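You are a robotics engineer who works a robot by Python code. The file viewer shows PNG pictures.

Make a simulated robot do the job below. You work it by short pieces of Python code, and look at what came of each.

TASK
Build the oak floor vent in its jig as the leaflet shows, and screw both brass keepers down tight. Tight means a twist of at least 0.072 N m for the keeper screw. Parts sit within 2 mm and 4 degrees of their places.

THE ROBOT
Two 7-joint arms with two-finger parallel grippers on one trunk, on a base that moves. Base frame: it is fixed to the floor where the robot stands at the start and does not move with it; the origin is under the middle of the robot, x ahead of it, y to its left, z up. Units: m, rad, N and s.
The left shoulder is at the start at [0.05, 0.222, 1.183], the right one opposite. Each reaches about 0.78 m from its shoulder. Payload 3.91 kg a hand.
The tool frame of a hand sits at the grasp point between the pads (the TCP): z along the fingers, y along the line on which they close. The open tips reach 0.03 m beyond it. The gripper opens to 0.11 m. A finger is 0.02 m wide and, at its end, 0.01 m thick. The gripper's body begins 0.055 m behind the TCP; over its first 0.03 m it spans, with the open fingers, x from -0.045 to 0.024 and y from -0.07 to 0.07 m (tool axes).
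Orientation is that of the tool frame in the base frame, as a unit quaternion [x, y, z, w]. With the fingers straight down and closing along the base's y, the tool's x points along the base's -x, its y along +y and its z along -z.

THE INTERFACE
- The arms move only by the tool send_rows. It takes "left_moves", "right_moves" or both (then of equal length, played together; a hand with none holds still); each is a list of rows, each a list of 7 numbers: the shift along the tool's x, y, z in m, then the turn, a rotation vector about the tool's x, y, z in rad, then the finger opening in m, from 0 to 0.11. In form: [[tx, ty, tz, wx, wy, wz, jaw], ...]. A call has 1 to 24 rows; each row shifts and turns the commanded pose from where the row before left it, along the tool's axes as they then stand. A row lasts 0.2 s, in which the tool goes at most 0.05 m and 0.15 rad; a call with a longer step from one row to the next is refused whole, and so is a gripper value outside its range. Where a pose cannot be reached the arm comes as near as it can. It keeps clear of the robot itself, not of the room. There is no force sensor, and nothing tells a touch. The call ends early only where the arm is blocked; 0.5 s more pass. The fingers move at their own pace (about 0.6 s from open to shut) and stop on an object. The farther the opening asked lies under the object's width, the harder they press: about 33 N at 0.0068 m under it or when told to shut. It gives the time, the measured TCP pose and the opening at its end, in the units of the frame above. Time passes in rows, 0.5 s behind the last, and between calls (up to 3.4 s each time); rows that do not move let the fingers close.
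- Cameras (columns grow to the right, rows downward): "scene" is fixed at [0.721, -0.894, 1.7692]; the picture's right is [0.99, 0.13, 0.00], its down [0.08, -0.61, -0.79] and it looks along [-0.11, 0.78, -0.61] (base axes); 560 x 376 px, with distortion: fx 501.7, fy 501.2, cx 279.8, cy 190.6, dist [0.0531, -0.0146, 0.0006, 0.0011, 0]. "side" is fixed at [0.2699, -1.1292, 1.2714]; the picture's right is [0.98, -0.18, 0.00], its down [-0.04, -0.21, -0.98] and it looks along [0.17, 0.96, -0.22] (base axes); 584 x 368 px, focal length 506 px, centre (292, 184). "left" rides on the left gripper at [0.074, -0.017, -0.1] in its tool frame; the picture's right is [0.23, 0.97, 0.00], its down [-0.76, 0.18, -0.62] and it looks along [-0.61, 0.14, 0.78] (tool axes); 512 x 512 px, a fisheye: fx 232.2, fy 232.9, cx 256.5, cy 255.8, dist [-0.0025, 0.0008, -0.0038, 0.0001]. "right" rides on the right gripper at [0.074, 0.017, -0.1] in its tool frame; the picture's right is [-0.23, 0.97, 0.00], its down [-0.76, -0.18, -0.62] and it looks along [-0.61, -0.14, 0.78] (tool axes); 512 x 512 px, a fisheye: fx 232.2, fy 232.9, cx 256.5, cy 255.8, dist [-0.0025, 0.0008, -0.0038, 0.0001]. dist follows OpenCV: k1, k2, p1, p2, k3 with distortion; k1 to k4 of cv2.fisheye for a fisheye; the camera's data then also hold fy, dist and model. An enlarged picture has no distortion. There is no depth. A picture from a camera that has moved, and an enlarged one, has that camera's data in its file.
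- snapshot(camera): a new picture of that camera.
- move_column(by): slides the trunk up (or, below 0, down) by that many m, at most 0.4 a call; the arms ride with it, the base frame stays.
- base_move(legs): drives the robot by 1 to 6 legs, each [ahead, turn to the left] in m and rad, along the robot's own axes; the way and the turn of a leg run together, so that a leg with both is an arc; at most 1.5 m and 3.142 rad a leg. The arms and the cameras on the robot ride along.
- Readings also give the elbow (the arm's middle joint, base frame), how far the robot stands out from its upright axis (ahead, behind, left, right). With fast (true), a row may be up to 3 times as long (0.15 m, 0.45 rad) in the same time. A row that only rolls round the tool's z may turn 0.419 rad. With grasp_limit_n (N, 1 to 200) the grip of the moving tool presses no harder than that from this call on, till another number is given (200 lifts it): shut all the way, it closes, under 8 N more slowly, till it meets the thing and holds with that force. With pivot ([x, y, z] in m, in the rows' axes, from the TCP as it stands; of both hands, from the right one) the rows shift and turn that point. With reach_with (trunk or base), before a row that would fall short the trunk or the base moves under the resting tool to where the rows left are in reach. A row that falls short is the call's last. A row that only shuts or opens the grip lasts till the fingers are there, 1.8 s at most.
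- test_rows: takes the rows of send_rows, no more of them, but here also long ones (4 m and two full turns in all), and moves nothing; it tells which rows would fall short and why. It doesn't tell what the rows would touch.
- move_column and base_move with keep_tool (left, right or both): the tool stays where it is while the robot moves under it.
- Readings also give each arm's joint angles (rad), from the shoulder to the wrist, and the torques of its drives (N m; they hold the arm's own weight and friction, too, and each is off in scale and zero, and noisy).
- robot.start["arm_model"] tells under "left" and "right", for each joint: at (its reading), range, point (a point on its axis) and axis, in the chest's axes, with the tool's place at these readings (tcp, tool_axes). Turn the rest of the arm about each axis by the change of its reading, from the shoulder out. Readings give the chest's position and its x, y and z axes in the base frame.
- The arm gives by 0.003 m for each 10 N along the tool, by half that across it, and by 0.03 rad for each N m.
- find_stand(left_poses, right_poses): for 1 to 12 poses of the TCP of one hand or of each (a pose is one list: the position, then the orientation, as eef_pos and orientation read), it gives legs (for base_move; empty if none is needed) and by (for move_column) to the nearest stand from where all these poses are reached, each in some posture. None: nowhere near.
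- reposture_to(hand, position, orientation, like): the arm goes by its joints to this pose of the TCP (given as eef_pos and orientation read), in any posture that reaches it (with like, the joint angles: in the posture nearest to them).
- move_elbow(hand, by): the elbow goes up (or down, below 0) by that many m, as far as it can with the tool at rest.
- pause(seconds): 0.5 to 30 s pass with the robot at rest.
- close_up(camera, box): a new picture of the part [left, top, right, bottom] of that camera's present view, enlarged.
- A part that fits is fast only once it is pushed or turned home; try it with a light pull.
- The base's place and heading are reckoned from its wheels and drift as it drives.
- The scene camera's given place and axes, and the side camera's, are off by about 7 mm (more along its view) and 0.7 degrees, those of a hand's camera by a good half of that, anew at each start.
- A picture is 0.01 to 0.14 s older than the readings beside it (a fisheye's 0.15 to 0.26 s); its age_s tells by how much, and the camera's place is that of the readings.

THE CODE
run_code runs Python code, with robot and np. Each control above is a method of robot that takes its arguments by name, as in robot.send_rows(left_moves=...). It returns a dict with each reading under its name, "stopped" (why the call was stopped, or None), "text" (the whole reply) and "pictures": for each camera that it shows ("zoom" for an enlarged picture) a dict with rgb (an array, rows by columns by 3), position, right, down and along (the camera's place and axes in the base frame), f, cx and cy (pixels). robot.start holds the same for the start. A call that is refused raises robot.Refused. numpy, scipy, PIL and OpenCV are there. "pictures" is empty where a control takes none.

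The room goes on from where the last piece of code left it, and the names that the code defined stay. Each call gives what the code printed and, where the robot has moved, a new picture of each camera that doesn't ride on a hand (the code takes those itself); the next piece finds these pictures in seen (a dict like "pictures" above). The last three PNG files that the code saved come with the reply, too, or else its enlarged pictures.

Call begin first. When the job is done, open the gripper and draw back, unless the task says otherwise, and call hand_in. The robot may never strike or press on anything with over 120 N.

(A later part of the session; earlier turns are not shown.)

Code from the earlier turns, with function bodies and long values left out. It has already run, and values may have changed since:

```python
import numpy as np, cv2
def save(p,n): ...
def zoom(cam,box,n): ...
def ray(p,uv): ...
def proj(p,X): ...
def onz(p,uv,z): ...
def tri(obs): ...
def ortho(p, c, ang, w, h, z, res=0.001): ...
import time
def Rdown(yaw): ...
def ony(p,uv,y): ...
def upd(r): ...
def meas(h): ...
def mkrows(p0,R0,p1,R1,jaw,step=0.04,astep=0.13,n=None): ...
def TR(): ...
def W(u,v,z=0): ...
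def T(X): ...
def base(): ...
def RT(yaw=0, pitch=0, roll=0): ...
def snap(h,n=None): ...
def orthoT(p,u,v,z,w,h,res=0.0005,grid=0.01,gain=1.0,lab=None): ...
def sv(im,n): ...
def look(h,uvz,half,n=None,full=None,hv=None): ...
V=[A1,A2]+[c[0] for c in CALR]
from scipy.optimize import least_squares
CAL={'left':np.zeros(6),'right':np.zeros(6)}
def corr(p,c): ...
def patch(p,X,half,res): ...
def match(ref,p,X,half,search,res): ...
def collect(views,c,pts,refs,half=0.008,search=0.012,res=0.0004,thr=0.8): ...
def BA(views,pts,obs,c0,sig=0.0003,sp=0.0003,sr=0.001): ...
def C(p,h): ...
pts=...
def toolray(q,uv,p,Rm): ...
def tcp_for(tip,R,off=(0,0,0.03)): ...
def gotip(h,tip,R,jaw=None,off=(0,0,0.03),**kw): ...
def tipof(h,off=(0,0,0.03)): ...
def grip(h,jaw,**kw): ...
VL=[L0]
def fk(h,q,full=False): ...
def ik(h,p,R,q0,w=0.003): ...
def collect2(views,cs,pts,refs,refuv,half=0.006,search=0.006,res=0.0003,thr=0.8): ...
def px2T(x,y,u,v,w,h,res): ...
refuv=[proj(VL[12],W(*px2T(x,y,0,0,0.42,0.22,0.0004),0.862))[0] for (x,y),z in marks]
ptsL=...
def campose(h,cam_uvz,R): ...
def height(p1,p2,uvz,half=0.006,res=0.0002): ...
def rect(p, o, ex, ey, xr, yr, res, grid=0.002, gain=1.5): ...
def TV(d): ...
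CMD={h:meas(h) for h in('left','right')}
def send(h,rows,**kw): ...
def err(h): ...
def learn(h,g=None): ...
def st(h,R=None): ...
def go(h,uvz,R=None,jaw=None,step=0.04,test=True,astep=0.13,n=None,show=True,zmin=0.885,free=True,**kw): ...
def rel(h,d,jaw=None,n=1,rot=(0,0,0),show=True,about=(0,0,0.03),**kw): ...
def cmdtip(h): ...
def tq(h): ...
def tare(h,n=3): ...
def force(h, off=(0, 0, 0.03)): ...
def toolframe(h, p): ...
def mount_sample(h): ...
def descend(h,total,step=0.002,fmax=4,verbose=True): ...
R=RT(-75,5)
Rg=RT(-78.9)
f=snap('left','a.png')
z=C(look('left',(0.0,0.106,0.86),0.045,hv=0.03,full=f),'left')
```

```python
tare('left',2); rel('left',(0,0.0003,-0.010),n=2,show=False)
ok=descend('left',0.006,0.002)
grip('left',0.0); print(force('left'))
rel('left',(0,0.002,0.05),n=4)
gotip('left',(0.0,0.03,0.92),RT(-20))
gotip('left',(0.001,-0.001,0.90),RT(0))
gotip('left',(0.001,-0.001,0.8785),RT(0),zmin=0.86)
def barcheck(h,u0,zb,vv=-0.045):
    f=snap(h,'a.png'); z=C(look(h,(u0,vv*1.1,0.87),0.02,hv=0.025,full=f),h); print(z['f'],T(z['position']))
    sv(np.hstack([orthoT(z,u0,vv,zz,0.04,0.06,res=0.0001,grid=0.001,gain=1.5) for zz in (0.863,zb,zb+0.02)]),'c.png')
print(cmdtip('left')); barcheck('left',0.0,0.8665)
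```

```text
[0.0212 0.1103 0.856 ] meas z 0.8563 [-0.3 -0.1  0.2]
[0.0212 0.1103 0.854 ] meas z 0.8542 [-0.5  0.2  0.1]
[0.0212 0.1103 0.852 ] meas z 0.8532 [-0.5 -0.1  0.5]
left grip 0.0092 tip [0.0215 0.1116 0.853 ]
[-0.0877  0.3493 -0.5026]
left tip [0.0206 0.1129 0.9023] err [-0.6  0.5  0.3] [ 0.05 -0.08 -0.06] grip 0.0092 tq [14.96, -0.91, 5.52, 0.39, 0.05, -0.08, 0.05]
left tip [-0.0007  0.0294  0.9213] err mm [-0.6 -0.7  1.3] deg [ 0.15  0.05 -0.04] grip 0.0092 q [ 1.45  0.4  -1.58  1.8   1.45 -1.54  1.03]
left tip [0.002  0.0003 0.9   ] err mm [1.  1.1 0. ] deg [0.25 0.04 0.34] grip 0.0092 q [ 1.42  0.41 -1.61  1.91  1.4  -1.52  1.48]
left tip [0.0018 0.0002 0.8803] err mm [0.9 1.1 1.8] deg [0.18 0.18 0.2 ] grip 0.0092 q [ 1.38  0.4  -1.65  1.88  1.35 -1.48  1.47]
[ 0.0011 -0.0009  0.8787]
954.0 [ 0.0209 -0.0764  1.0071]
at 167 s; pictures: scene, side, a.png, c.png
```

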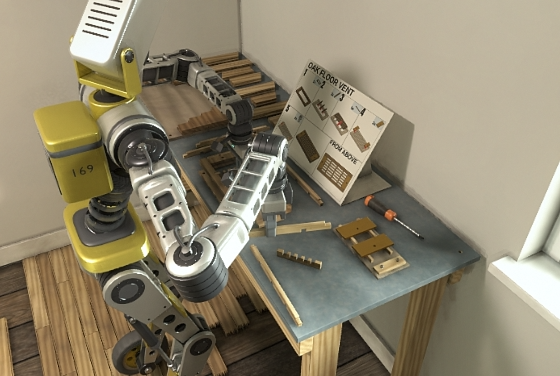

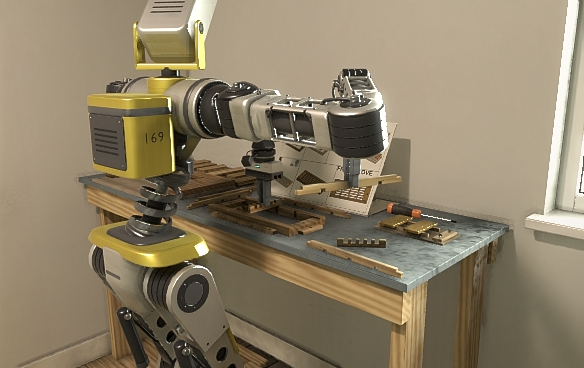

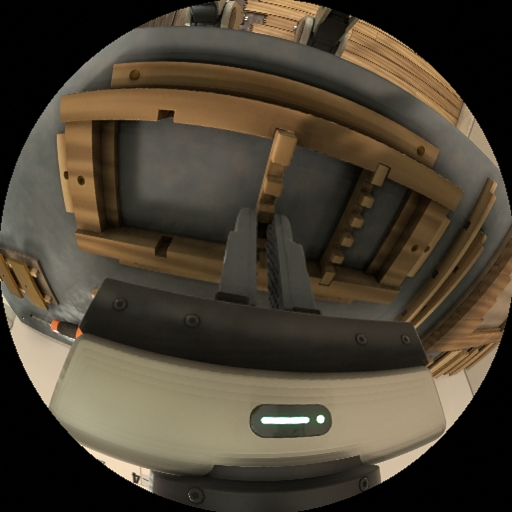

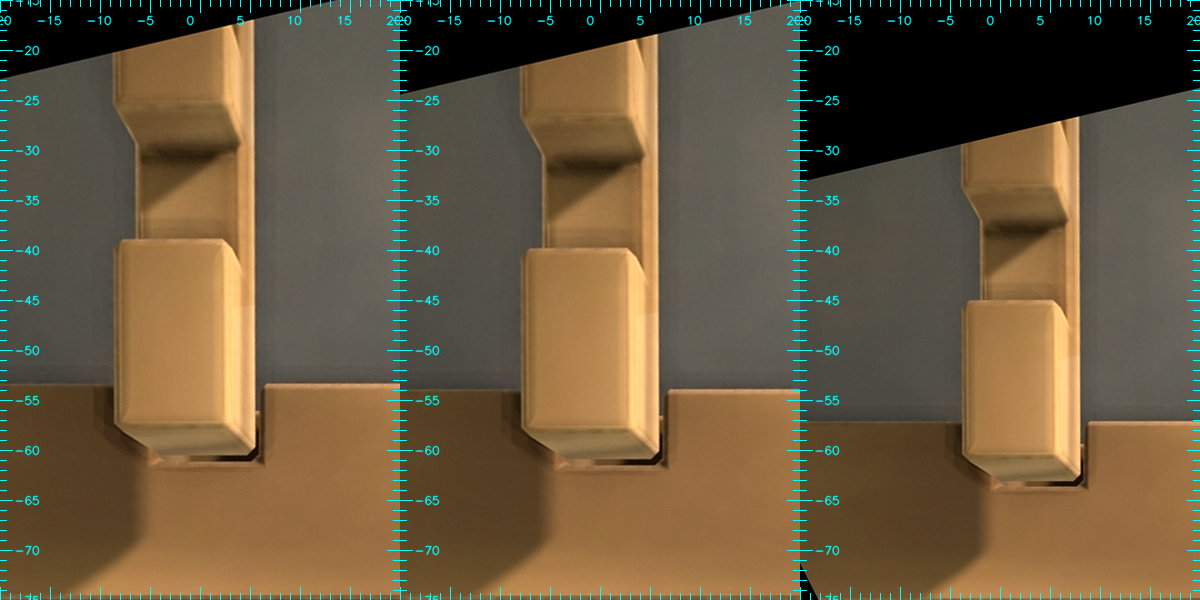

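```python
rel('left',(0,0.0002,-0.0015),show=False); tare('left',2)
descend('left',0.026,0.002)
f=snap('left'); z=C(look('left',(0,-0.05,0.863),0.02,hv=0.025,full=f,n='a.png'),'left')
```

```text
[ 0.0011 -0.0007  0.8752] meas z 0.8757 [ 0.1 -0.1  0.8]
[ 0.0011 -0.0007  0.8732] meas z 0.8758 [-0.3  0.4  2.1]
[ 0.0011 -0.0007  0.8712] meas z 0.8722 [-0.2  0.4  0.9]
[ 0.0011 -0.0007  0.8692] meas z 0.8706 [-0.3  0.1  0.2]
[ 0.0011 -0.0007  0.8672] meas z 0.8677 [-0.1 -0.   0.2]
[ 0.0011 -0.0007  0.8652] meas z 0.8669 [-0.  -0.1  0. ]
[ 0.0011 -0.0007  0.8632] meas z 0.8637 [-0. -0.  1.]
[ 0.0011 -0.0007  0.8612] meas z 0.8615 [ 0.2  0.1 -0.3]
[ 0.0011 -0.0007  0.8592] meas z 0.8607 [0.  0.3 0. ]
[ 0.0011 -0.0007  0.8572] meas z 0.8571 [-0.   0.1  0.8]
[ 0.0011 -0.0007  0.8552] meas z 0.8557 [-0.1 -0.3  2. ]
[ 0.0011 -0.0007  0.8532] meas z 0.8557 [-2.1  0.4  6.4]
at 174 s; pictures: scene, side, a.png
```

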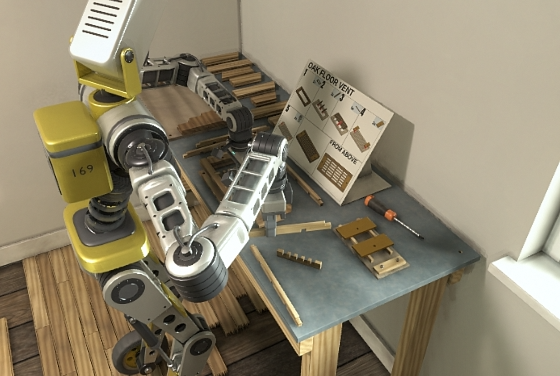

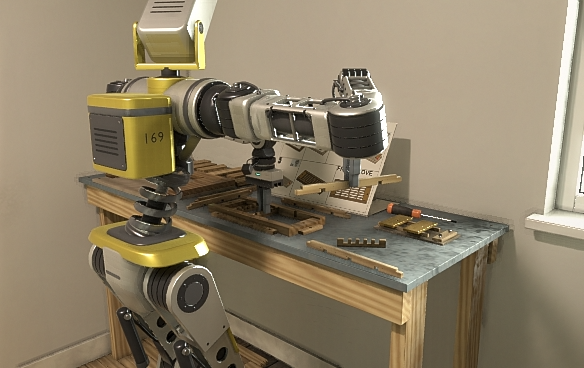

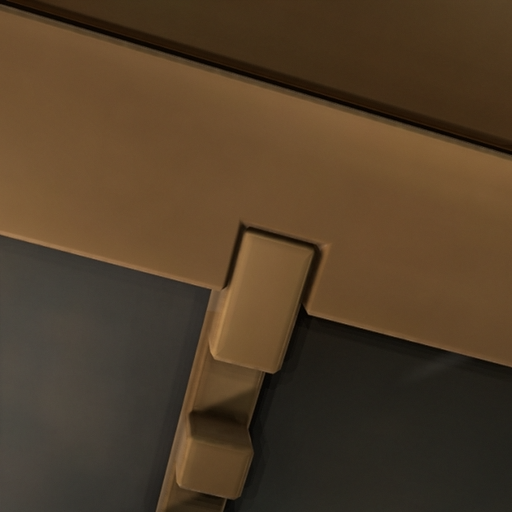

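```python
rel('left',(0,0,0.002),show=False); grip('left',0.028)
rel('left',(0,0,0.07),n=3,show=False)
gotip('left',(-0.25,0.0,0.98),RT(0))
CMD['right']=meas('right'); st('right')
gotip('right',(0.36,0.08,0.98),RT(0))
gotip('right',(0.36,0.10,0.96),RT(0,10))
f=snap('right','a.png'); FR0=C(f,'right')
sv(orthoT(FR0,0.35,0.08,0.857,0.44,0.46,res=0.0005,gain=1.3),'b.png')
```

```text
left grip 0.0282 tip [-0.0001 -0.0003  0.8551]
left tip [-0.2509  0.0001  0.979 ] err mm [-0.9  0.  -1. ] deg [ 0.11 -0.03  0.09] grip 0.0282 q [ 1.54  1.22 -1.47  2.08  1.6  -1.64  0.84]
right tip [ 0.3923 -0.1095  1.0175] err mm [0. 0. 0.] deg [0. 0. 0.] grip 0.0094 q [ 1.84  1.73 -1.56  2.43 -1.39  1.78 -2.08]
right tip [0.3592 0.0803 0.9803] err mm [-0.9  0.3  0.3] deg [ 0.04 -0.25 -0.02] grip 0.0094 q [ 1.7   1.12 -1.7   1.77 -1.52  1.56 -2.46]
right tip [0.3594 0.1016 0.9602] err mm [-0.5  1.5  0.3] deg [ 0.17  0.14 -0.04] grip 0.0094 q [ 1.65  0.95 -1.71  1.48 -1.43  1.64 -2.58]
at 182 s; pictures: scene, side, a.png, b.png
```

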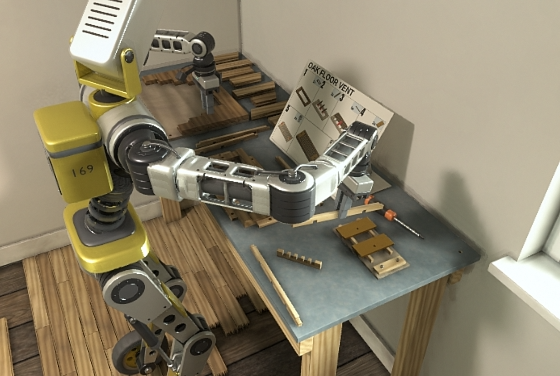

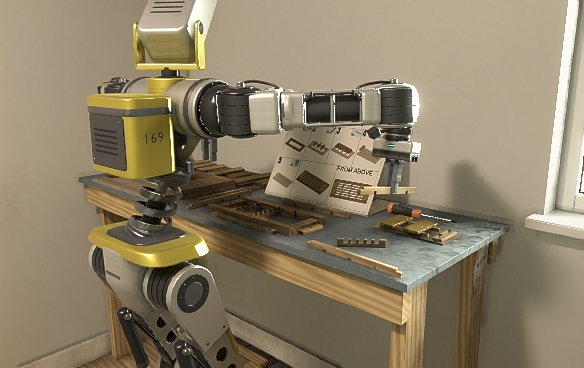

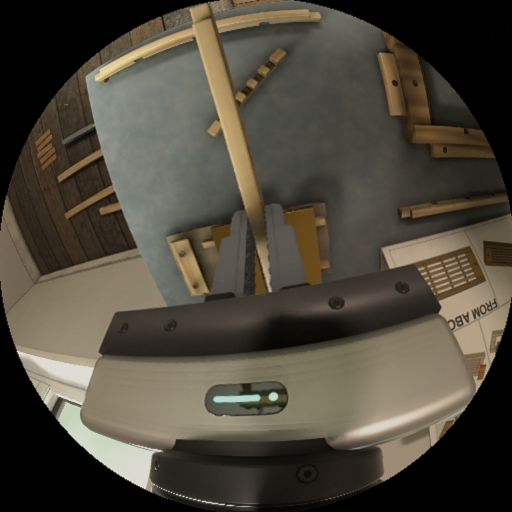

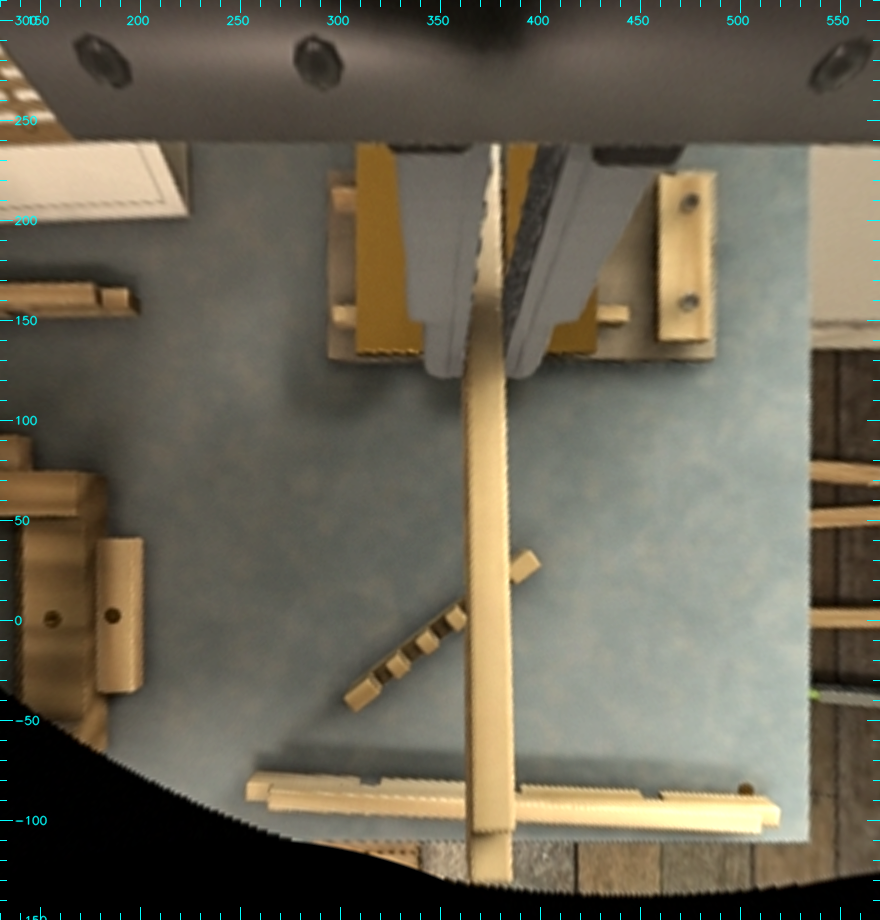

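```python
gotip('right',(0.37,0.08,0.93),RT(-90))
gotip('right',(0.37,0.08,0.89),RT(-90))
gotip('right',(0.37,0.08,0.858),RT(-90),zmin=0.85)
tare('right',2)
descend('right',0.02,0.002,fmax=3.5)
zoom('side',[330,190,470,270],'a.png')
```

```text
right tip [0.3698 0.0803 0.93  ] err mm [-0.1  0.1 -0. ] deg [0.2  0.1  0.09] grip 0.0094 q [ 1.59  1.14 -1.72  1.76 -1.59  1.43 -0.92]
right tip [0.3693 0.0792 0.89  ] err mm [-0.7 -0.8  0. ] deg [0.1  0.05 0.09] grip 0.0094 q [ 1.52  1.12 -1.75  1.74 -1.63  1.35 -0.92]
right tip [0.3712 0.0796 0.8582] err mm [ 1.2 -0.4  0.2] deg [0.1  0.05 0.19] grip 0.0094 q [ 1.46  1.1  -1.77  1.7  -1.67  1.28 -0.92]
[0.3702 0.0799 0.856 ] meas z 0.8561 [ 0.3 -0.7  1.6]
[0.3702 0.0799 0.854 ] meas z 0.8554 [ 0.3 -0.5  1.3]
[0.3702 0.0799 0.852 ] meas z 0.8519 [ 0.3 -0.4  1.1]
[0.3702 0.0799 0.85  ] meas z 0.8493 [ 0.2 -0.6  1.5]
[0.3702 0.0799 0.848 ] meas z 0.8482 [ 0.2 -0.4  1.3]
[0.3702 0.0799 0.846 ] meas z 0.8455 [ 0.2 -0.4  1.1]
[0.3702 0.0799 0.844 ] meas z 0.8449 [ 0.2 -0.5  1.8]
[0.3702 0.0799 0.842 ] meas z 0.8445 [ 0.7 -0.8  4.1]
at 191 s; pictures: scene, side, a.png
```

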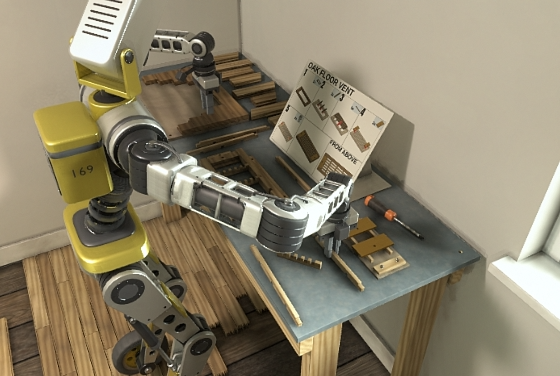

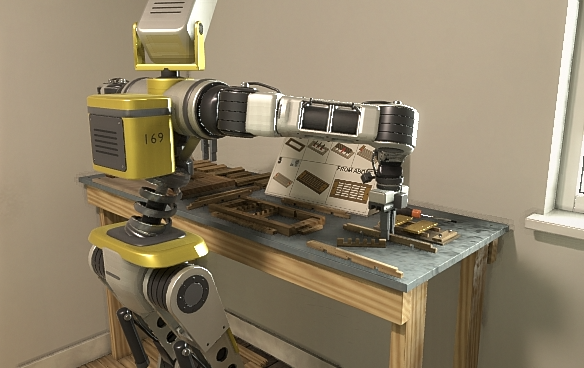

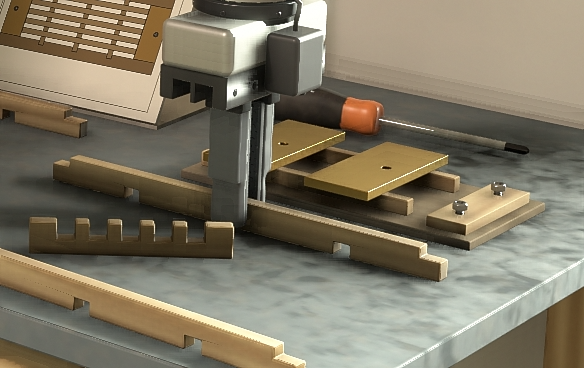

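```python
rel('right',(0,0,0.002),show=False); grip('right',0.028)
rel('right',(0,0,0.05),n=3,show=False)
Rg=RT(-51.7)
gotip('right',(0.351,-0.0055,0.895),Rg,0.028)
gotip('right',(0.351,-0.0055,0.87),Rg,0.028,zmin=0.86)
f=snap('right','a.png'); z=C(look('right',(0.335,-0.018,0.86),0.04,hv=0.04,full=f),'right'); print(z['f'],T(z['position']))
sv(orthoT(z,0.35,-0.005,0.86,0.12,0.1,res=0.00015,grid=0.002,gain=1.2),'c.png')
```

```text
right grip 0.0283 tip [0.3705 0.0793 0.8445]
right tip [ 0.3514 -0.0055  0.8956] err mm [ 0.4 -0.2  0.6] deg [ 0.24 -0.08 -0.06] grip 0.0283 q [ 1.49  1.31 -1.73  2.11 -1.71  1.38 -1.4 ]
right tip [ 0.3513 -0.0056  0.871 ] err mm [ 0.3 -0.1  1. ] deg [-0.08 -0.08 -0.18] grip 0.0283 q [ 1.48  1.29 -1.8   2.09 -1.76  1.3  -1.38]
604.8 [ 0.283  -0.0401  1.0015]
at 195 s; pictures: scene, side, a.png, c.png
```

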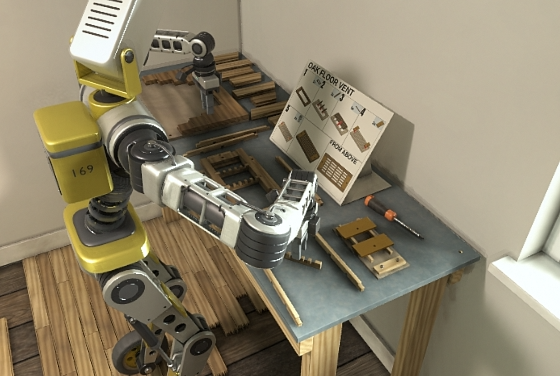

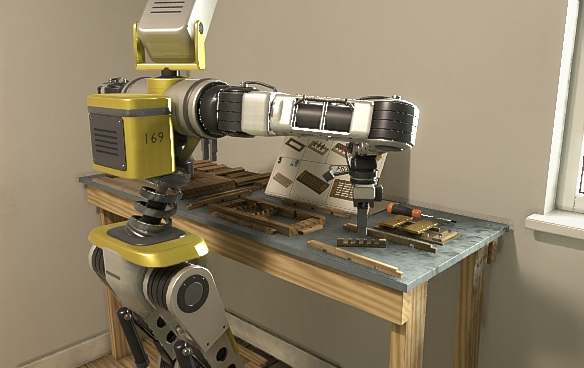

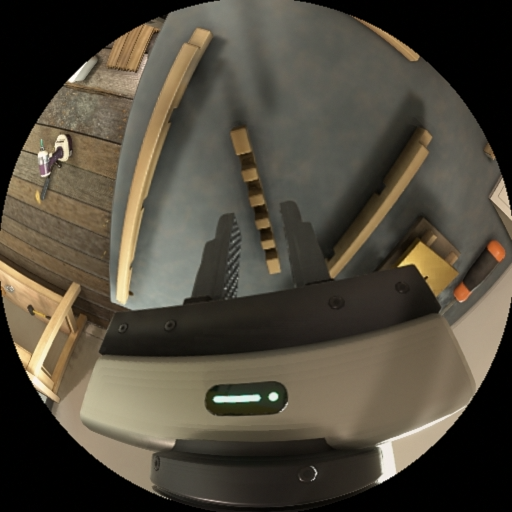

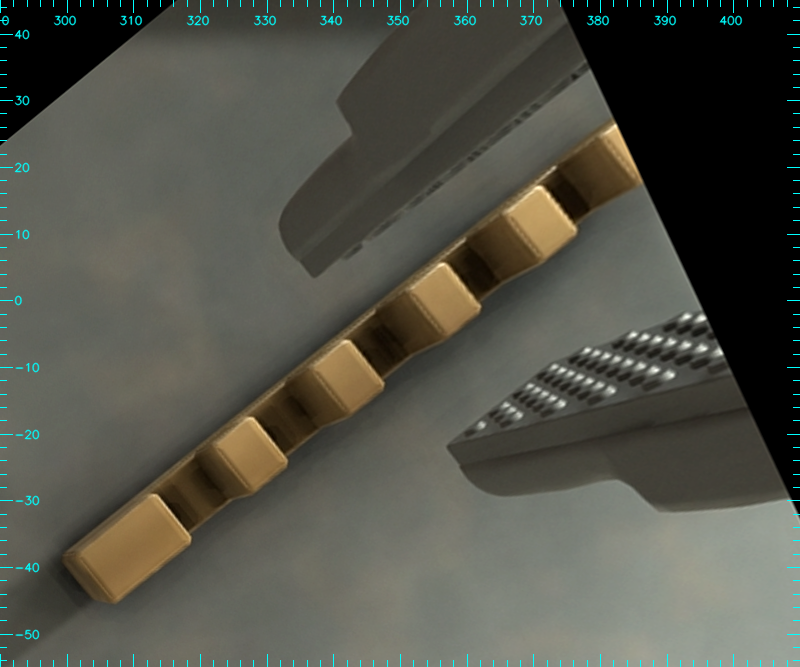

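```python
rel('right',(-0.001,0,-0.021),n=3,show=False); tare('right',2)
descend('right',0.004,0.002)
grip('right',0.0)
rel('right',(0,0,0.06),n=3,show=False)
gotip('right',(0.076,-0.001,0.91),RT(0))
gotip('right',(0.076,-0.001,0.89),RT(0))
gotip('right',(0.076,-0.001,0.872),RT(0),zmin=0.86)
print(cmdtip('right')); barcheck('right',0.075,0.867)
```

```text
[ 0.35   -0.0055  0.8471] meas z 0.8472 [-0.1 -0.3  0.3]
[ 0.35   -0.0055  0.8451] meas z 0.8456 [-0.  -0.1  0.4]
right grip 0.0094 tip [ 0.3493 -0.0063  0.8455]
right tip [0.0768 0.0001 0.9103] err mm [0.8 1.1 0.3] deg [-0.11  0.03  0.09] grip 0.0093 q [ 1.54  0.4  -1.71  1.92 -1.65  1.44 -1.6 ]
right tip [ 0.0751 -0.0003  0.8913] err mm [-0.9  0.8  1.3] deg [-0.11  0.03  0.09] grip 0.0093 q [ 1.5   0.4  -1.74  1.9  -1.69  1.41 -1.6 ]
right tip [ 0.0762 -0.001   0.8721] err mm [0.2 0.1 0.1] deg [-0.11  0.03  0.09] grip 0.0093 q [ 1.47  0.39 -1.77  1.88 -1.73  1.38 -1.6 ]
[ 0.076 -0.001  0.872]
909.9 [ 0.0612 -0.0756  1.0053]
at 203 s; pictures: scene, side, a.png, c.png
```

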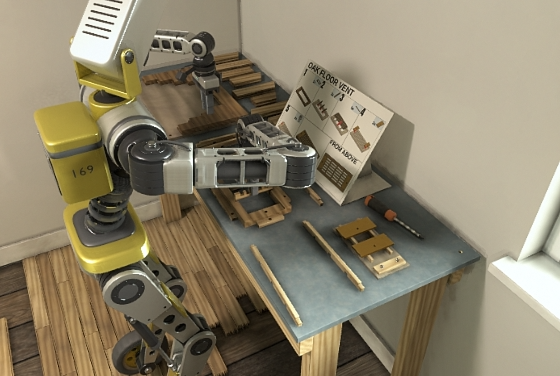

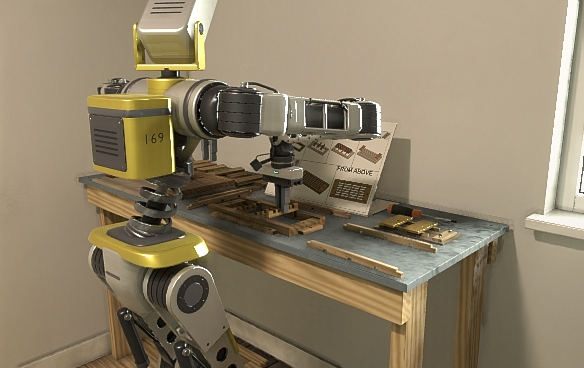

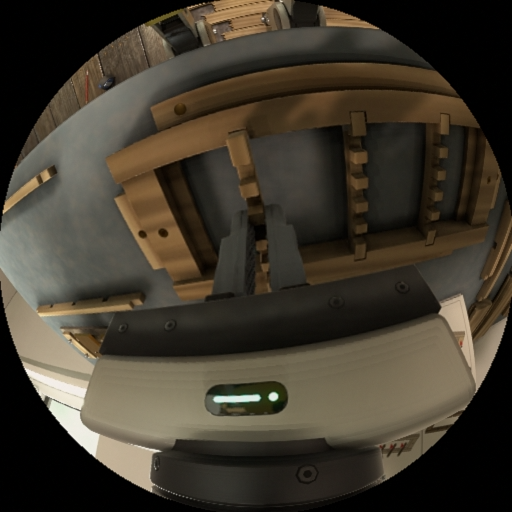

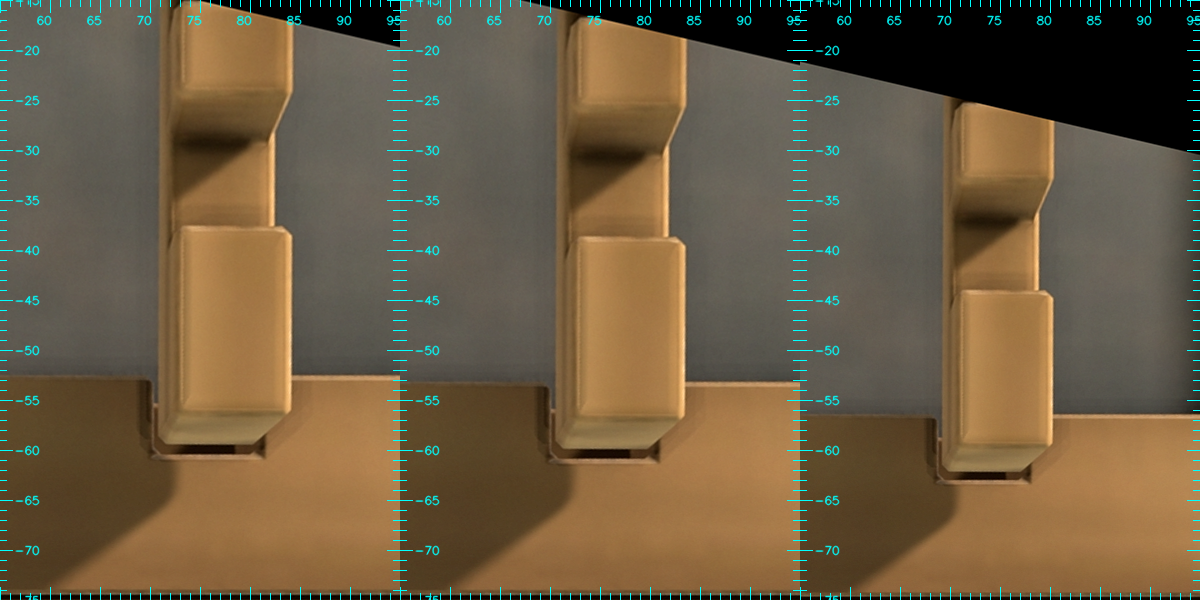

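```python
rel('right',(0.0001,-0.0003,-0.002),show=False); tare('right',2)
descend('right',0.026,0.002,fmax=4.5)
f=snap('right'); z=C(look('right',(0.075,-0.05,0.863),0.02,hv=0.025,full=f,n='a.png'),'right')
```

```text
[ 0.0761 -0.0013  0.868 ] meas z 0.8696 [ 0.3 -0.2  0.6]
[ 0.0761 -0.0013  0.866 ] meas z 0.8660 [ 0.2 -0.1  0.6]
[ 0.0761 -0.0013  0.864 ] meas z 0.8648 [ 0.2 -0.1  0.8]
[ 0.0761 -0.0013  0.862 ] meas z 0.8630 [0.6 1.5 0.4]
[ 0.0761 -0.0013  0.86  ] meas z 0.8609 [-0.6  1.3  0.4]
[ 0.0761 -0.0013  0.858 ] meas z 0.8588 [-0.2  0.7  1. ]
[ 0.0761 -0.0013  0.856 ] meas z 0.8567 [0.4 0.7 1.1]
[ 0.0761 -0.0013  0.854 ] meas z 0.8544 [0.3 0.6 0.7]
[ 0.0761 -0.0013  0.852 ] meas z 0.8542 [0.2 0.2 1.3]
[ 0.0761 -0.0013  0.85  ] meas z 0.8513 [0.2 0.1 0.8]
[ 0.0761 -0.0013  0.848 ] meas z 0.8498 [0.2 0.2 1.6]
[ 0.0761 -0.0013  0.846 ] meas z 0.8498 [ 1.1 -0.5  5.8]
at 210 s; pictures: scene, side, a.png
```

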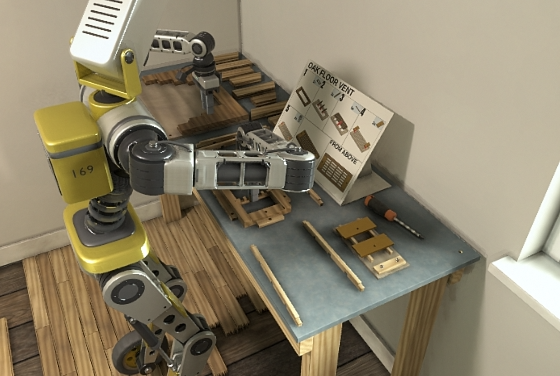

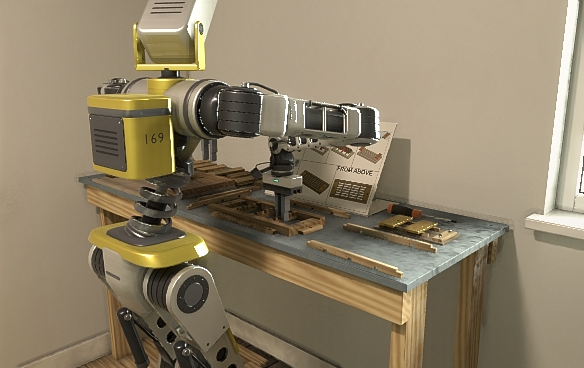

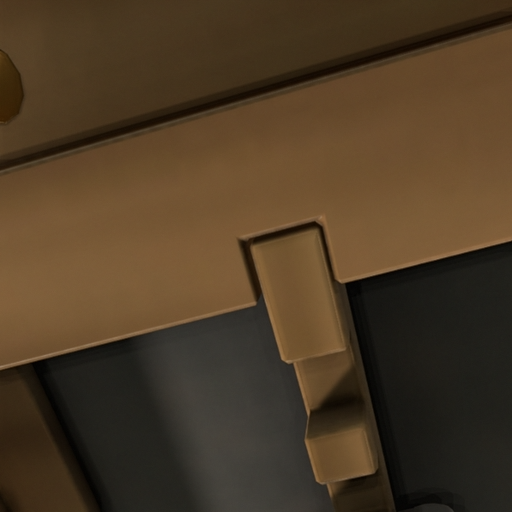

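```python
rel('right',(0,0,0.002),show=False); grip('right',0.028)
rel('right',(0,0,0.06),n=3,show=False)
VR=[]
poses=[((0.05,0.05,0.97),RT(0,10)),((0.10,0.03,0.96),RT(45,10)),((0.05,0.0,0.96),RT(70,0)),((0.10,-0.02,0.96),RT(-45,-15)),((0.12,0.0,0.96),RT(-90,10)),((0.06,0.0,0.96),RT(-130,0)),((0.10,0.0,0.96),RT(0,0,20)),((0.12,0.02,0.96),RT(0,0,-20)),((0.16,0.02,0.95),RT(-90,-15,0)),((0.07,0.0,0.97),RT(-90,10,0))]
for uvz,R in poses:
    try: go('right',uvz,R,0.11,show=False)
    except RuntimeError: continue
    VR.append((snap('right'),CMD['right']))
f=VR[-1][0]
za=C(look('right',(-0.075,0,0.86),0.03,hv=0.065,full=f),'right');zb=C(look('right',(0,0,0.86),0.03,hv=0.065,full=f),'right');zc=C(look('right',(0.075,0,0.86),0.03,hv=0.065,full=f),'right')
sv(np.hstack([orthoT(z,u,0,0.863,0.05,0.14,res=0.00015,grid=0.002,gain=1.5) for z,u in((za,-0.075),(zb,0),(zc,0.075))]),'a.png')
sv(orthoT(C(VR[0][0],'right'),0,0,0.863,0.42,0.2,res=0.0004,gain=1.5),'b.png')
```

```text
right grip 0.0281 tip [ 0.074  -0.0001  0.8483]
at 234 s; pictures: scene, side, a.png, b.png
```

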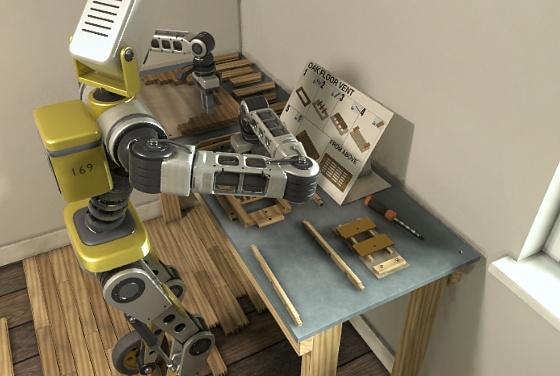

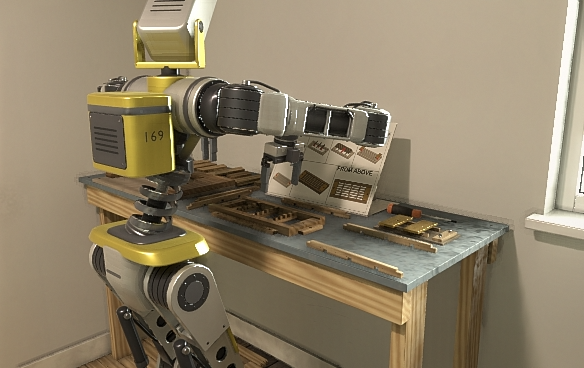

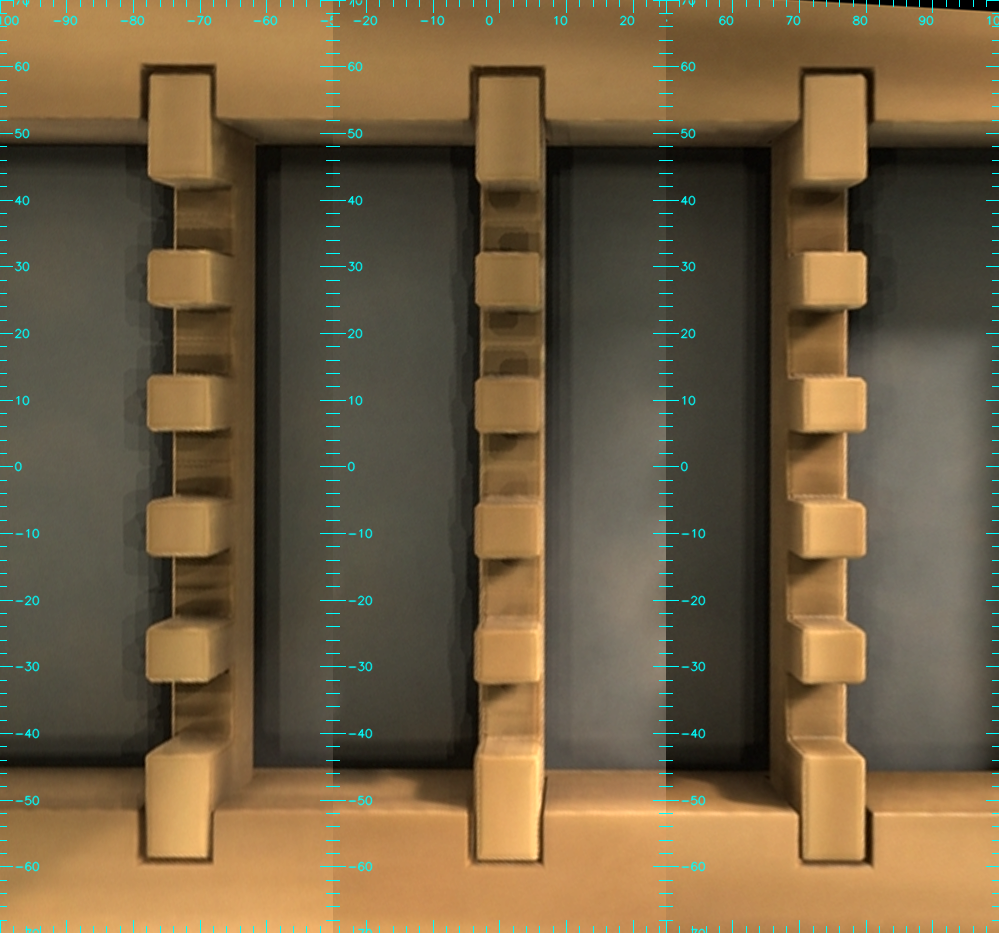

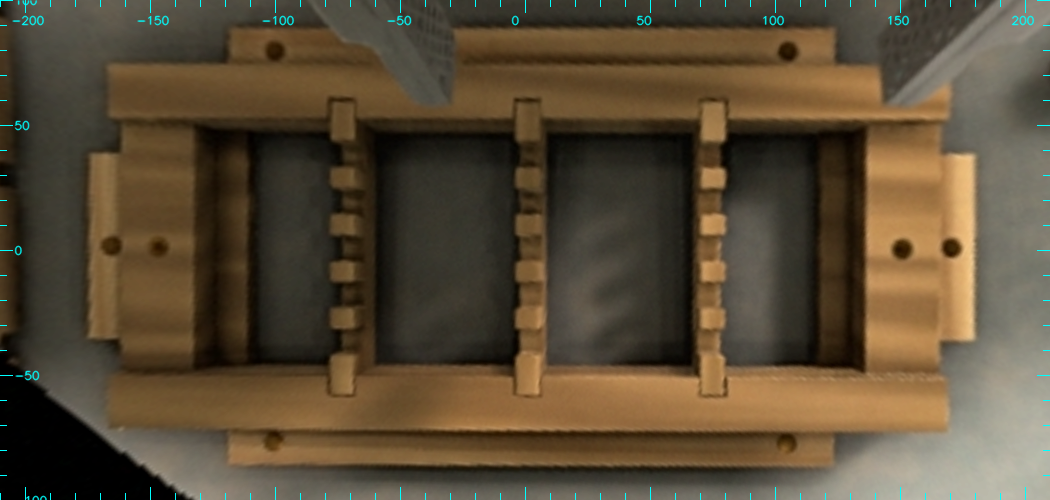

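```python
views=[v[0] for v in VR]
mk=[((-0.1795,0),0.85),((-0.1533,0),0.8575),((0.1533,0),0.8575),((0.179,0),0.85),((-0.1095,0.084),0.85),((0.1095,0.084),0.85),((-0.11,-0.084),0.85),((0.11,-0.084),0.85),((0.13,-0.094),0.85),((0.13,0.094),0.85),((0.189,0.04),0.85),((0.189,-0.04),0.85),((-0.074,0.055),0.863),((0.001,0.055),0.863),((0.075,0.055),0.863),((-0.074,-0.055),0.863),((0.001,-0.055),0.863),((0.075,-0.055),0.863),((0.17,-0.073),0.863),((0.075,0.009),0.863),((0.0,0.009),0.863)]
ptsR=[W(u,v,z) for (u,v),z in mk]
c=CAL['right'].copy(); D=np.zeros((len(views),6))
refuvR=[proj(corr(views[0],c),X)[0] for X in ptsR]
for it in range(3):
    obsR=collect2(views,c+D,ptsR,[0]*len(ptsR),refuvR,search=0.005 if it==0 else 0.003,thr=0.8 if it==0 else 0.85)
    c,ptsR,D=BA(views,ptsR,obsR,c,sp=0.0006,sig=0.0002)
for j,X in enumerate(ptsR): print(j,T(X),sum(o[1]==j for o in obsR))
print(D); print(CAL['right'])
# camera pose in the commanded tool frame, by readings and by the fit
for (p,(pc,Rc)),d in zip(VR,D):
    q=corr(p,c+d); print(Rc.inv().apply(p['position']-pc)*1000,Rc.inv().apply(q['position']-pc)*1000)
```

```text
nobs 147 rms mm 0.35439764520713873 med 0.08596765001558393 
 cal [-0.0038  0.0022 -0.0028  0.0037  0.0093  0.0012] 
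 sd [0.0005 0.0008 0.0015 0.0011 0.0023 0.0031]
nobs 152 rms mm 0.2785900572122311 med 0.08954095514787962 
 cal [-0.0041  0.0032 -0.0044  0.0048  0.0111 -0.0014] 
 sd [0.0004 0.0009 0.0015 0.0011 0.0022 0.003 ]
nobs 153 rms mm 0.28831259166846285 med 0.09116463309807177 
 cal [-0.0042  0.0032 -0.0043  0.0051  0.0113 -0.0016] 
 sd [0.0004 0.0009 0.0015 0.0011 0.0022 0.003 ]
0 [-0.182  -0.0031  0.8522] 1
1 [-0.1581 -0.0026  0.8567] 3
2 [ 0.1557 -0.0011  0.8567] 10
3 [ 0.1818 -0.0009  0.849 ] 10
4 [-0.1132  0.0833  0.8491] 3
5 [0.1109 0.0848 0.8488] 7
6 [-0.1135 -0.0892  0.848 ] 4
7 [ 0.1126 -0.0874  0.8483] 8
8 [ 0.1363 -0.0991  0.8438] 8
9 [0.1316 0.0948 0.8482] 9
10 [0.1921 0.0397 0.8481] 9
11 [ 0.1923 -0.0416  0.8489] 9
12 [-0.0765  0.0538  0.8624] 5
13 [0.0004 0.0543 0.8621] 8
14 [0.0757 0.0547 0.8621] 10
15 [-0.0756 -0.0586  0.8626] 6
16 [ 0.001  -0.0583  0.8621] 9
17 [ 0.0765 -0.0576  0.8624] 8
18 [ 0.1735 -0.0763  0.8612] 8
19 [0.076  0.0076 0.8621] 10
20 [-0.0005  0.0073  0.8622] 8
[[-0.0005 -0.0006 -0.0013  0.0004  0.      0.0004]
 [-0.     -0.0006  0.0013 -0.     -0.0004 -0.0001]
 [-0.0004  0.0003  0.0002 -0.0005 -0.0005  0.0016]
 [ 0.0002  0.0006  0.0001 -0.0012  0.0001 -0.    ]
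 [ 0.0005 -0.      0.0003 -0.0003  0.0001  0.0003]
 [ 0.0002  0.0003 -0.0004 -0.0008  0.0018 -0.0101]
 [ 0.0005 -0.0001 -0.0003  0.0009 -0.0048  0.0144]
 [ 0.0002  0.      0.0007  0.0001 -0.0003 -0.0005]
 [-0.0028 -0.001   0.0001  0.0066  0.0288 -0.0253]
 [-0.0001  0.0011 -0.0005  0.0001  0.0001  0.    ]]
[-0.0025  0.0015 -0.0018  0.0018  0.0036  0.0016]
[  72.7519   17.8997 -100.3391] [  75.1641   13.696  -106.3642]
[  73.9039   17.4293 -101.3221] [  74.6584   13.3161 -105.2718]
[ 73.4659  18.3368 -99.7498] [  74.3353   13.8451 -105.1854]
[ 74.3861  17.7581 -99.1718] [  74.9594   13.8137 -104.8976]
[  72.7784   16.6398 -100.2025] [  73.5916   13.0891 -105.3496]
[ 73.7112  17.1837 -99.37  ] [  74.7913   13.3997 -105.3106]
[ 73.9338  17.5945 -99.8306] [  75.1878   14.1431 -105.4447]
[  73.9381   17.2897 -100.6357] [  74.5761   13.3369 -105.5213]
[  73.929    17.6802 -101.1022] [  76.4111   11.0858 -105.8525]
[ 75.2027  16.5161 -99.4294] [  75.7948   12.301  -105.9323]
at 234 s; pictures: none, as the robot has not moved
```

```python
def BA2(views,hs,pts,obs,c0,sig=0.0002,sp=0.0006,sr=0.001):
    n=len(pts); m=len(views); byv={}
    for i,j,uv,s in obs: byv.setdefault(i,[]).append((j,uv))
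    from scipy.sparse import lil_matrix
    def f(x):
        cc={'left':x[:6],'right':x[6:12]};P=x[12:12+3*n].reshape(n,3);D=x[12+3*n:].reshape(m,6);r=[]
        for i,l in byv.items():
            q=corr(views[i],cc[hs[i]]+D[i]); js=[a for a,b in l]
            d=np.linalg.norm(P[js]-q['position'],axis=1)[:,None]
            r.append(((proj(q,P[js])-np.array([b for a,b in l]))/q['f']*d/sig).ravel())
        r+= [x[:12]/np.array([.004]*3+[.007]*3+[.004]*3+[.007]*3),(D[:,:3]/sp).ravel(),(D[:,3:]/sr).ravel(),((P-np.array(pts))/0.05).ravel()]
        return np.concatenate(r)
    x0=np.concatenate([c0['left'],c0['right'],np.array(pts).ravel(),np.zeros(6*m)])
    s=least_squares(f,x0,loss='cauchy',f_scale=2.0,x_scale=0.001,max_nfev=25)
    no=2*len(obs); cov=np.linalg.pinv(s.jac.T@s.jac)
    print('nobs',len(obs),'med',np.median(np.abs(s.fun[:no]))*sig*1000,'\n cal',s.x[:12],'\n sd',np.sqrt(np.diag(cov)[:12]))
    return {'left':s.x[:6],'right':s.x[6:12]},list(s.x[12:12+3*n].reshape(n,3)),s.x[12+3*n:].reshape(m,6)
t0=time.time()
good=[VR[i][0] for i in (0,1,2,3,4,7,9)]
vs=VL+good; hs=['left']*len(VL)+['right']*len(good)
idx=[0,1,2,3,4,5,6,7,8,9,10,11,12,13,14,15,16]
P0=[ptsL[j] for j in idx]; ru=[refuv[j] for j in idx]
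cs=[CAL[h] for h in hs]
o1=collect2(vs,cs,P0,[12]*len(P0),ru,search=0.004,thr=0.85)
# right-only marks (bars) and the parquet set
Pb=[ptsR[j] for j in range(12,21)]; o2=collect2(good,[CAL['right']]*len(good),Pb,[0]*len(Pb),refuvR[12:21],search=0.004,thr=0.85)
Pp=[p_ for p_ in pts]; ru3=[proj(corr(V[1],CAL['right']),X)[0] for X in Pp]; o3=collect2(V,[CAL['right']]*len(V),Pp,[1]*len(Pp),ru3,half=0.007,search=0.005,thr=0.85)
obsA=o1+[(i+len(VL),j+len(P0),uv,s) for i,j,uv,s in o2]+[(i+len(vs),j+len(P0)+len(Pb),uv,s) for i,j,uv,s in o3]
cal2,PP,DD=BA2(vs+V,hs+['right']*len(V),P0+Pb+Pp,obsA,CAL)
for j in range(len(P0)+len(Pb)): print(j,T(PP[j]),sum(o[1]==j for o in obsA))
print(np.abs(DD).max(0),DD.std(0),time.time()-t0)
```

```text
nobs 432 med 0.112434591454273 
 cal [-0.0018 -0.0027  0.0016 -0.0026 -0.0081  0.0002 -0.003   0.0019 -0.0025  0.0027  0.0061  0.0025] 
 sd [0.0003 0.0004 0.0006 0.0009 0.001  0.0011 0.0003 0.0004 0.0005 0.0009 0.0009 0.0011]
0 [-0.1796  0.0002  0.8496] 18
1 [-0.1535  0.0002  0.857 ] 18
2 [ 0.155  -0.0006  0.8556] 13
3 [ 0.1802 -0.0003  0.8486] 11
4 [-0.1095  0.0841  0.8493] 16
5 [-0.1102 -0.0839  0.8489] 16
6 [ 0.1096 -0.0851  0.8474] 12
7 [-0.17   -0.073   0.8621] 14
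8 [ 0.172  -0.0752  0.8604] 7
9 [0.1705 0.0732 0.8621] 3
10 [-0.1294 -0.0937  0.8494] 16
11 [ 0.1298 -0.0939  0.8486] 11
12 [-0.1289  0.0938  0.8491] 16
13 [-0.1895  0.0403  0.8491] 17
14 [-0.1895 -0.0398  0.8491] 19
15 [0.1906 0.0393 0.848 ] 13
16 [ 0.1905 -0.0398  0.8477] 11
17 [-0.0754  0.0541  0.862 ] 3
18 [0.0007 0.0543 0.8616] 7
19 [0.0754 0.0544 0.8616] 7
20 [-0.0753 -0.0574  0.8621] 5
21 [ 0.0007 -0.0574  0.8616] 7
22 [ 0.0755 -0.0572  0.862 ] 6
23 [ 0.1724 -0.0759  0.8604] 7
24 [0.0754 0.0075 0.8615] 7
25 [-0.0004  0.0076  0.8618] 6
[0.0017 0.0014 0.0018 0.0036 0.0016 0.0048] [0.0006 0.0005 0.0005 0.0007 0.0005 0.001 ] 63.287227153778076
at 234 s; pictures: none, as the robot has not moved
```

```python
CAL=cal2
def settle(): upd(robot.pause(seconds=0.5))
R=RT(0,5); go('right',campose('right',(0.375,0.02,1.06),R),R,0.11); settle()
f=snap('right'); FR1=C(f,'right')
zs=[C(look('right',(u,0.08,0.85),0.025,full=f),'right') for u in(0.245,0.295,0.37,0.445,0.495)]
sv(np.vstack([np.hstack([orthoT(z,u,0.08,zz,0.04,0.03,res=0.00016,grid=0.002,gain=1.2) for z,u in zip(zs,(0.24,0.295,0.37,0.445,0.50))]) for zz in(0.857,0.8515,0.84)]),'a.png')
sv(orthoT(FR1,0.38,0.0,0.857,0.34,0.26,res=0.0004,gain=1.2),'b.png')
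```

```text
right tip [0.3919 0.082  0.9243] err mm [-0.  -0.5  0.3] deg [ 0.22  0.08 -0.13] grip 0.1098 q [ 1.39  1.11 -1.48  1.63 -1.61  1.57 -2.6 ]
at 238 s; pictures: scene, side, a.png, b.png
```

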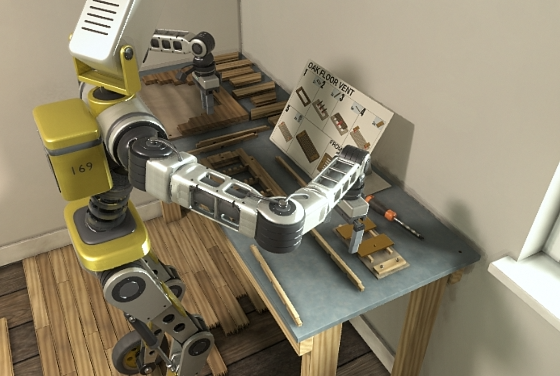

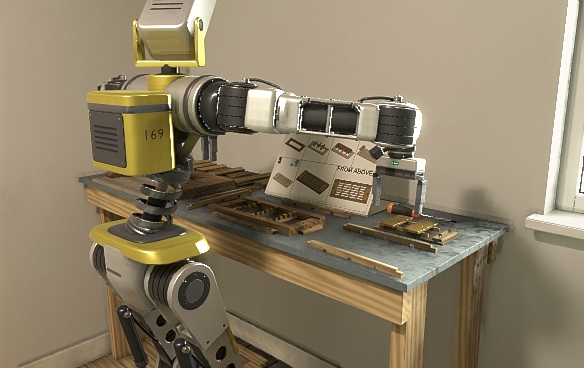

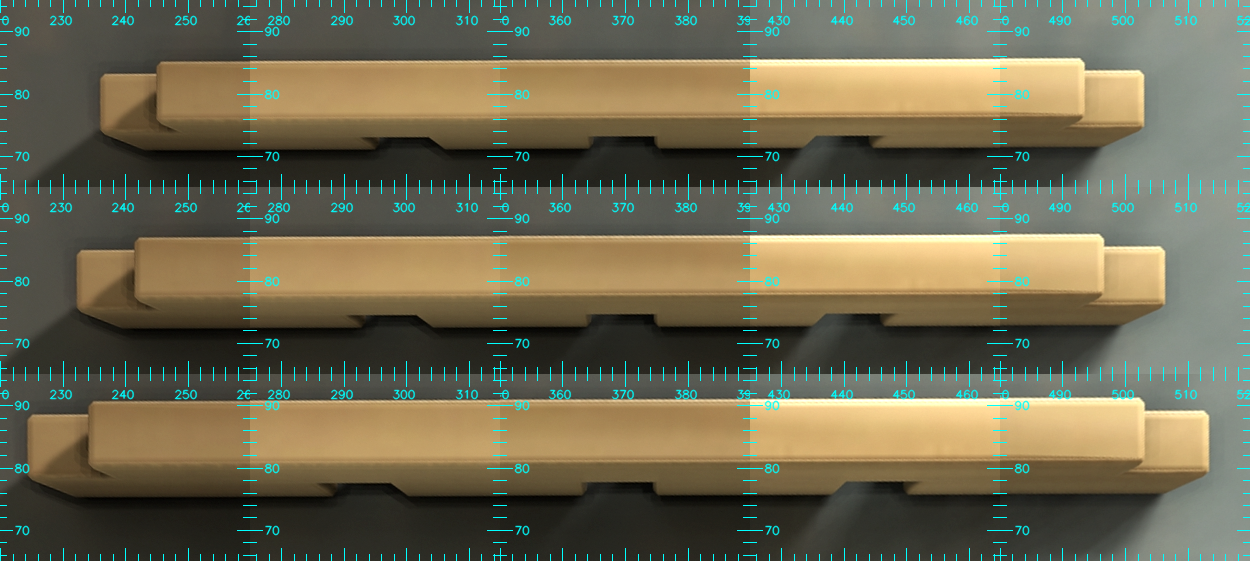

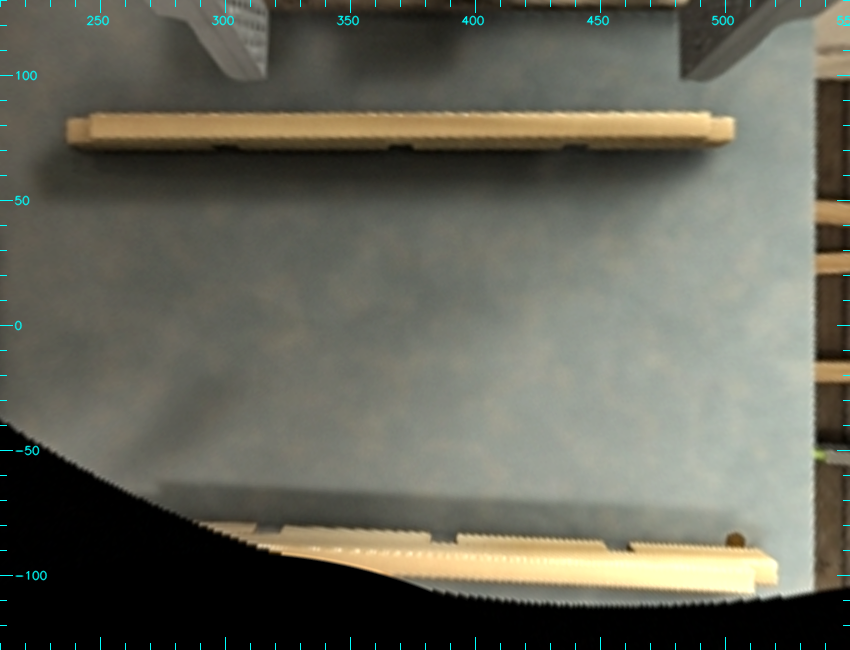

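```python
def pick_slat(h,u,v,yaw,zt=0.851,jaw=0.022,roll=0):
    Rg=RT(yaw,0,roll)
    gotip(h,(u,v,0.90),Rg,jaw,show=False)
    gotip(h,(u,v,0.866),Rg,jaw,zmin=0.855,show=False)
    tare(h,2)
    ok=descend(h,cmdtip(h)[2]-zt,0.005,verbose=False); print('down',ok,cmdtip(h),force(h))
    if not ok: raise RuntimeError('touch')
    grip(h,0.0)
    rel(h,(0,0,0.01),n=2,show=False); rel(h,(0,0,0.05),n=2,show=False); st(h)
pick_slat('right',0.3694,0.0805,-89.9)
gotip('right',(0.0008,0.0372,0.915),RT(-90))
gotip('right',(0.0008,0.0372,0.89),RT(-90))
gotip('right',(0.0008,0.0372,0.877),RT(-90),zmin=0.86); settle()
def slatcheck(h,v0,zb,sgn=-1):
    f=snap(h,'a.png')
    z1=C(look(h,(sgn*0.075,v0,0.865),0.02,full=f),h); z2=C(look(h,(sgn*0.128,v0,0.865),0.02,full=f),h); z3=C(look(h,(sgn*0.02,v0,0.865),0.025,full=f),h)
    print([z['f'] for z in(z1,z2,z3)],T(z1['position']))
    rows=[]
    for zz in (0.862,zb,zb+0.0165):
        l=[orthoT(z,sgn*u,v0,zz,0.04,0.034,res=0.0001,grid=0.001,gain=1.5) for z,u in((z2,0.128),(z1,0.075),(z3,0.02))]
        rows.append(np.hstack(l if sgn<0 else l[::-1]))
    sv(np.vstack(rows),'c.png'); return z1,z2,z3
print(cmdtip('right')); zz=slatcheck('right',0.0372,0.866)
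```

```text
down True [0.3694 0.0804 0.851 ] [ 0.1277 -0.0871  0.6891]
right grip 0.0093 tip [0.3684 0.0799 0.8508]
right tip [0.3697 0.079  0.9111] err mm [ 0.3 -1.4  0.1] deg [ 0.01  0.01 -0.05] grip 0.0093 q [ 1.35  1.13 -1.47  1.74 -1.68  1.49 -0.93]
right tip [0.0012 0.0364 0.9143] err mm [ 0.4 -0.7 -0.7] deg [-0.1  -0.05 -0.06] grip 0.0093 q [ 1.37  0.14 -1.51  1.57 -1.77  1.6  -0.12]
right tip [-0.0001  0.0355  0.8882] err mm [-0.9 -1.6 -1.8] deg [-0.1  -0.05  0.04] grip 0.0093 q [ 1.33  0.14 -1.54  1.55 -1.81  1.56 -0.13]
right tip [-0.0001  0.0375  0.8767] err mm [-0.9  0.4 -0.3] deg [-0.05 -0.15  0.04] grip 0.0093 q [ 1.31  0.14 -1.56  1.54 -1.83  1.54 -0.14]
[0.0007 0.0372 0.877 ]
[835.4, 242.3, 1154.3] [-0.0748  0.0494  1.01  ]
at 251 s; pictures: scene, side, a.png, c.png
```

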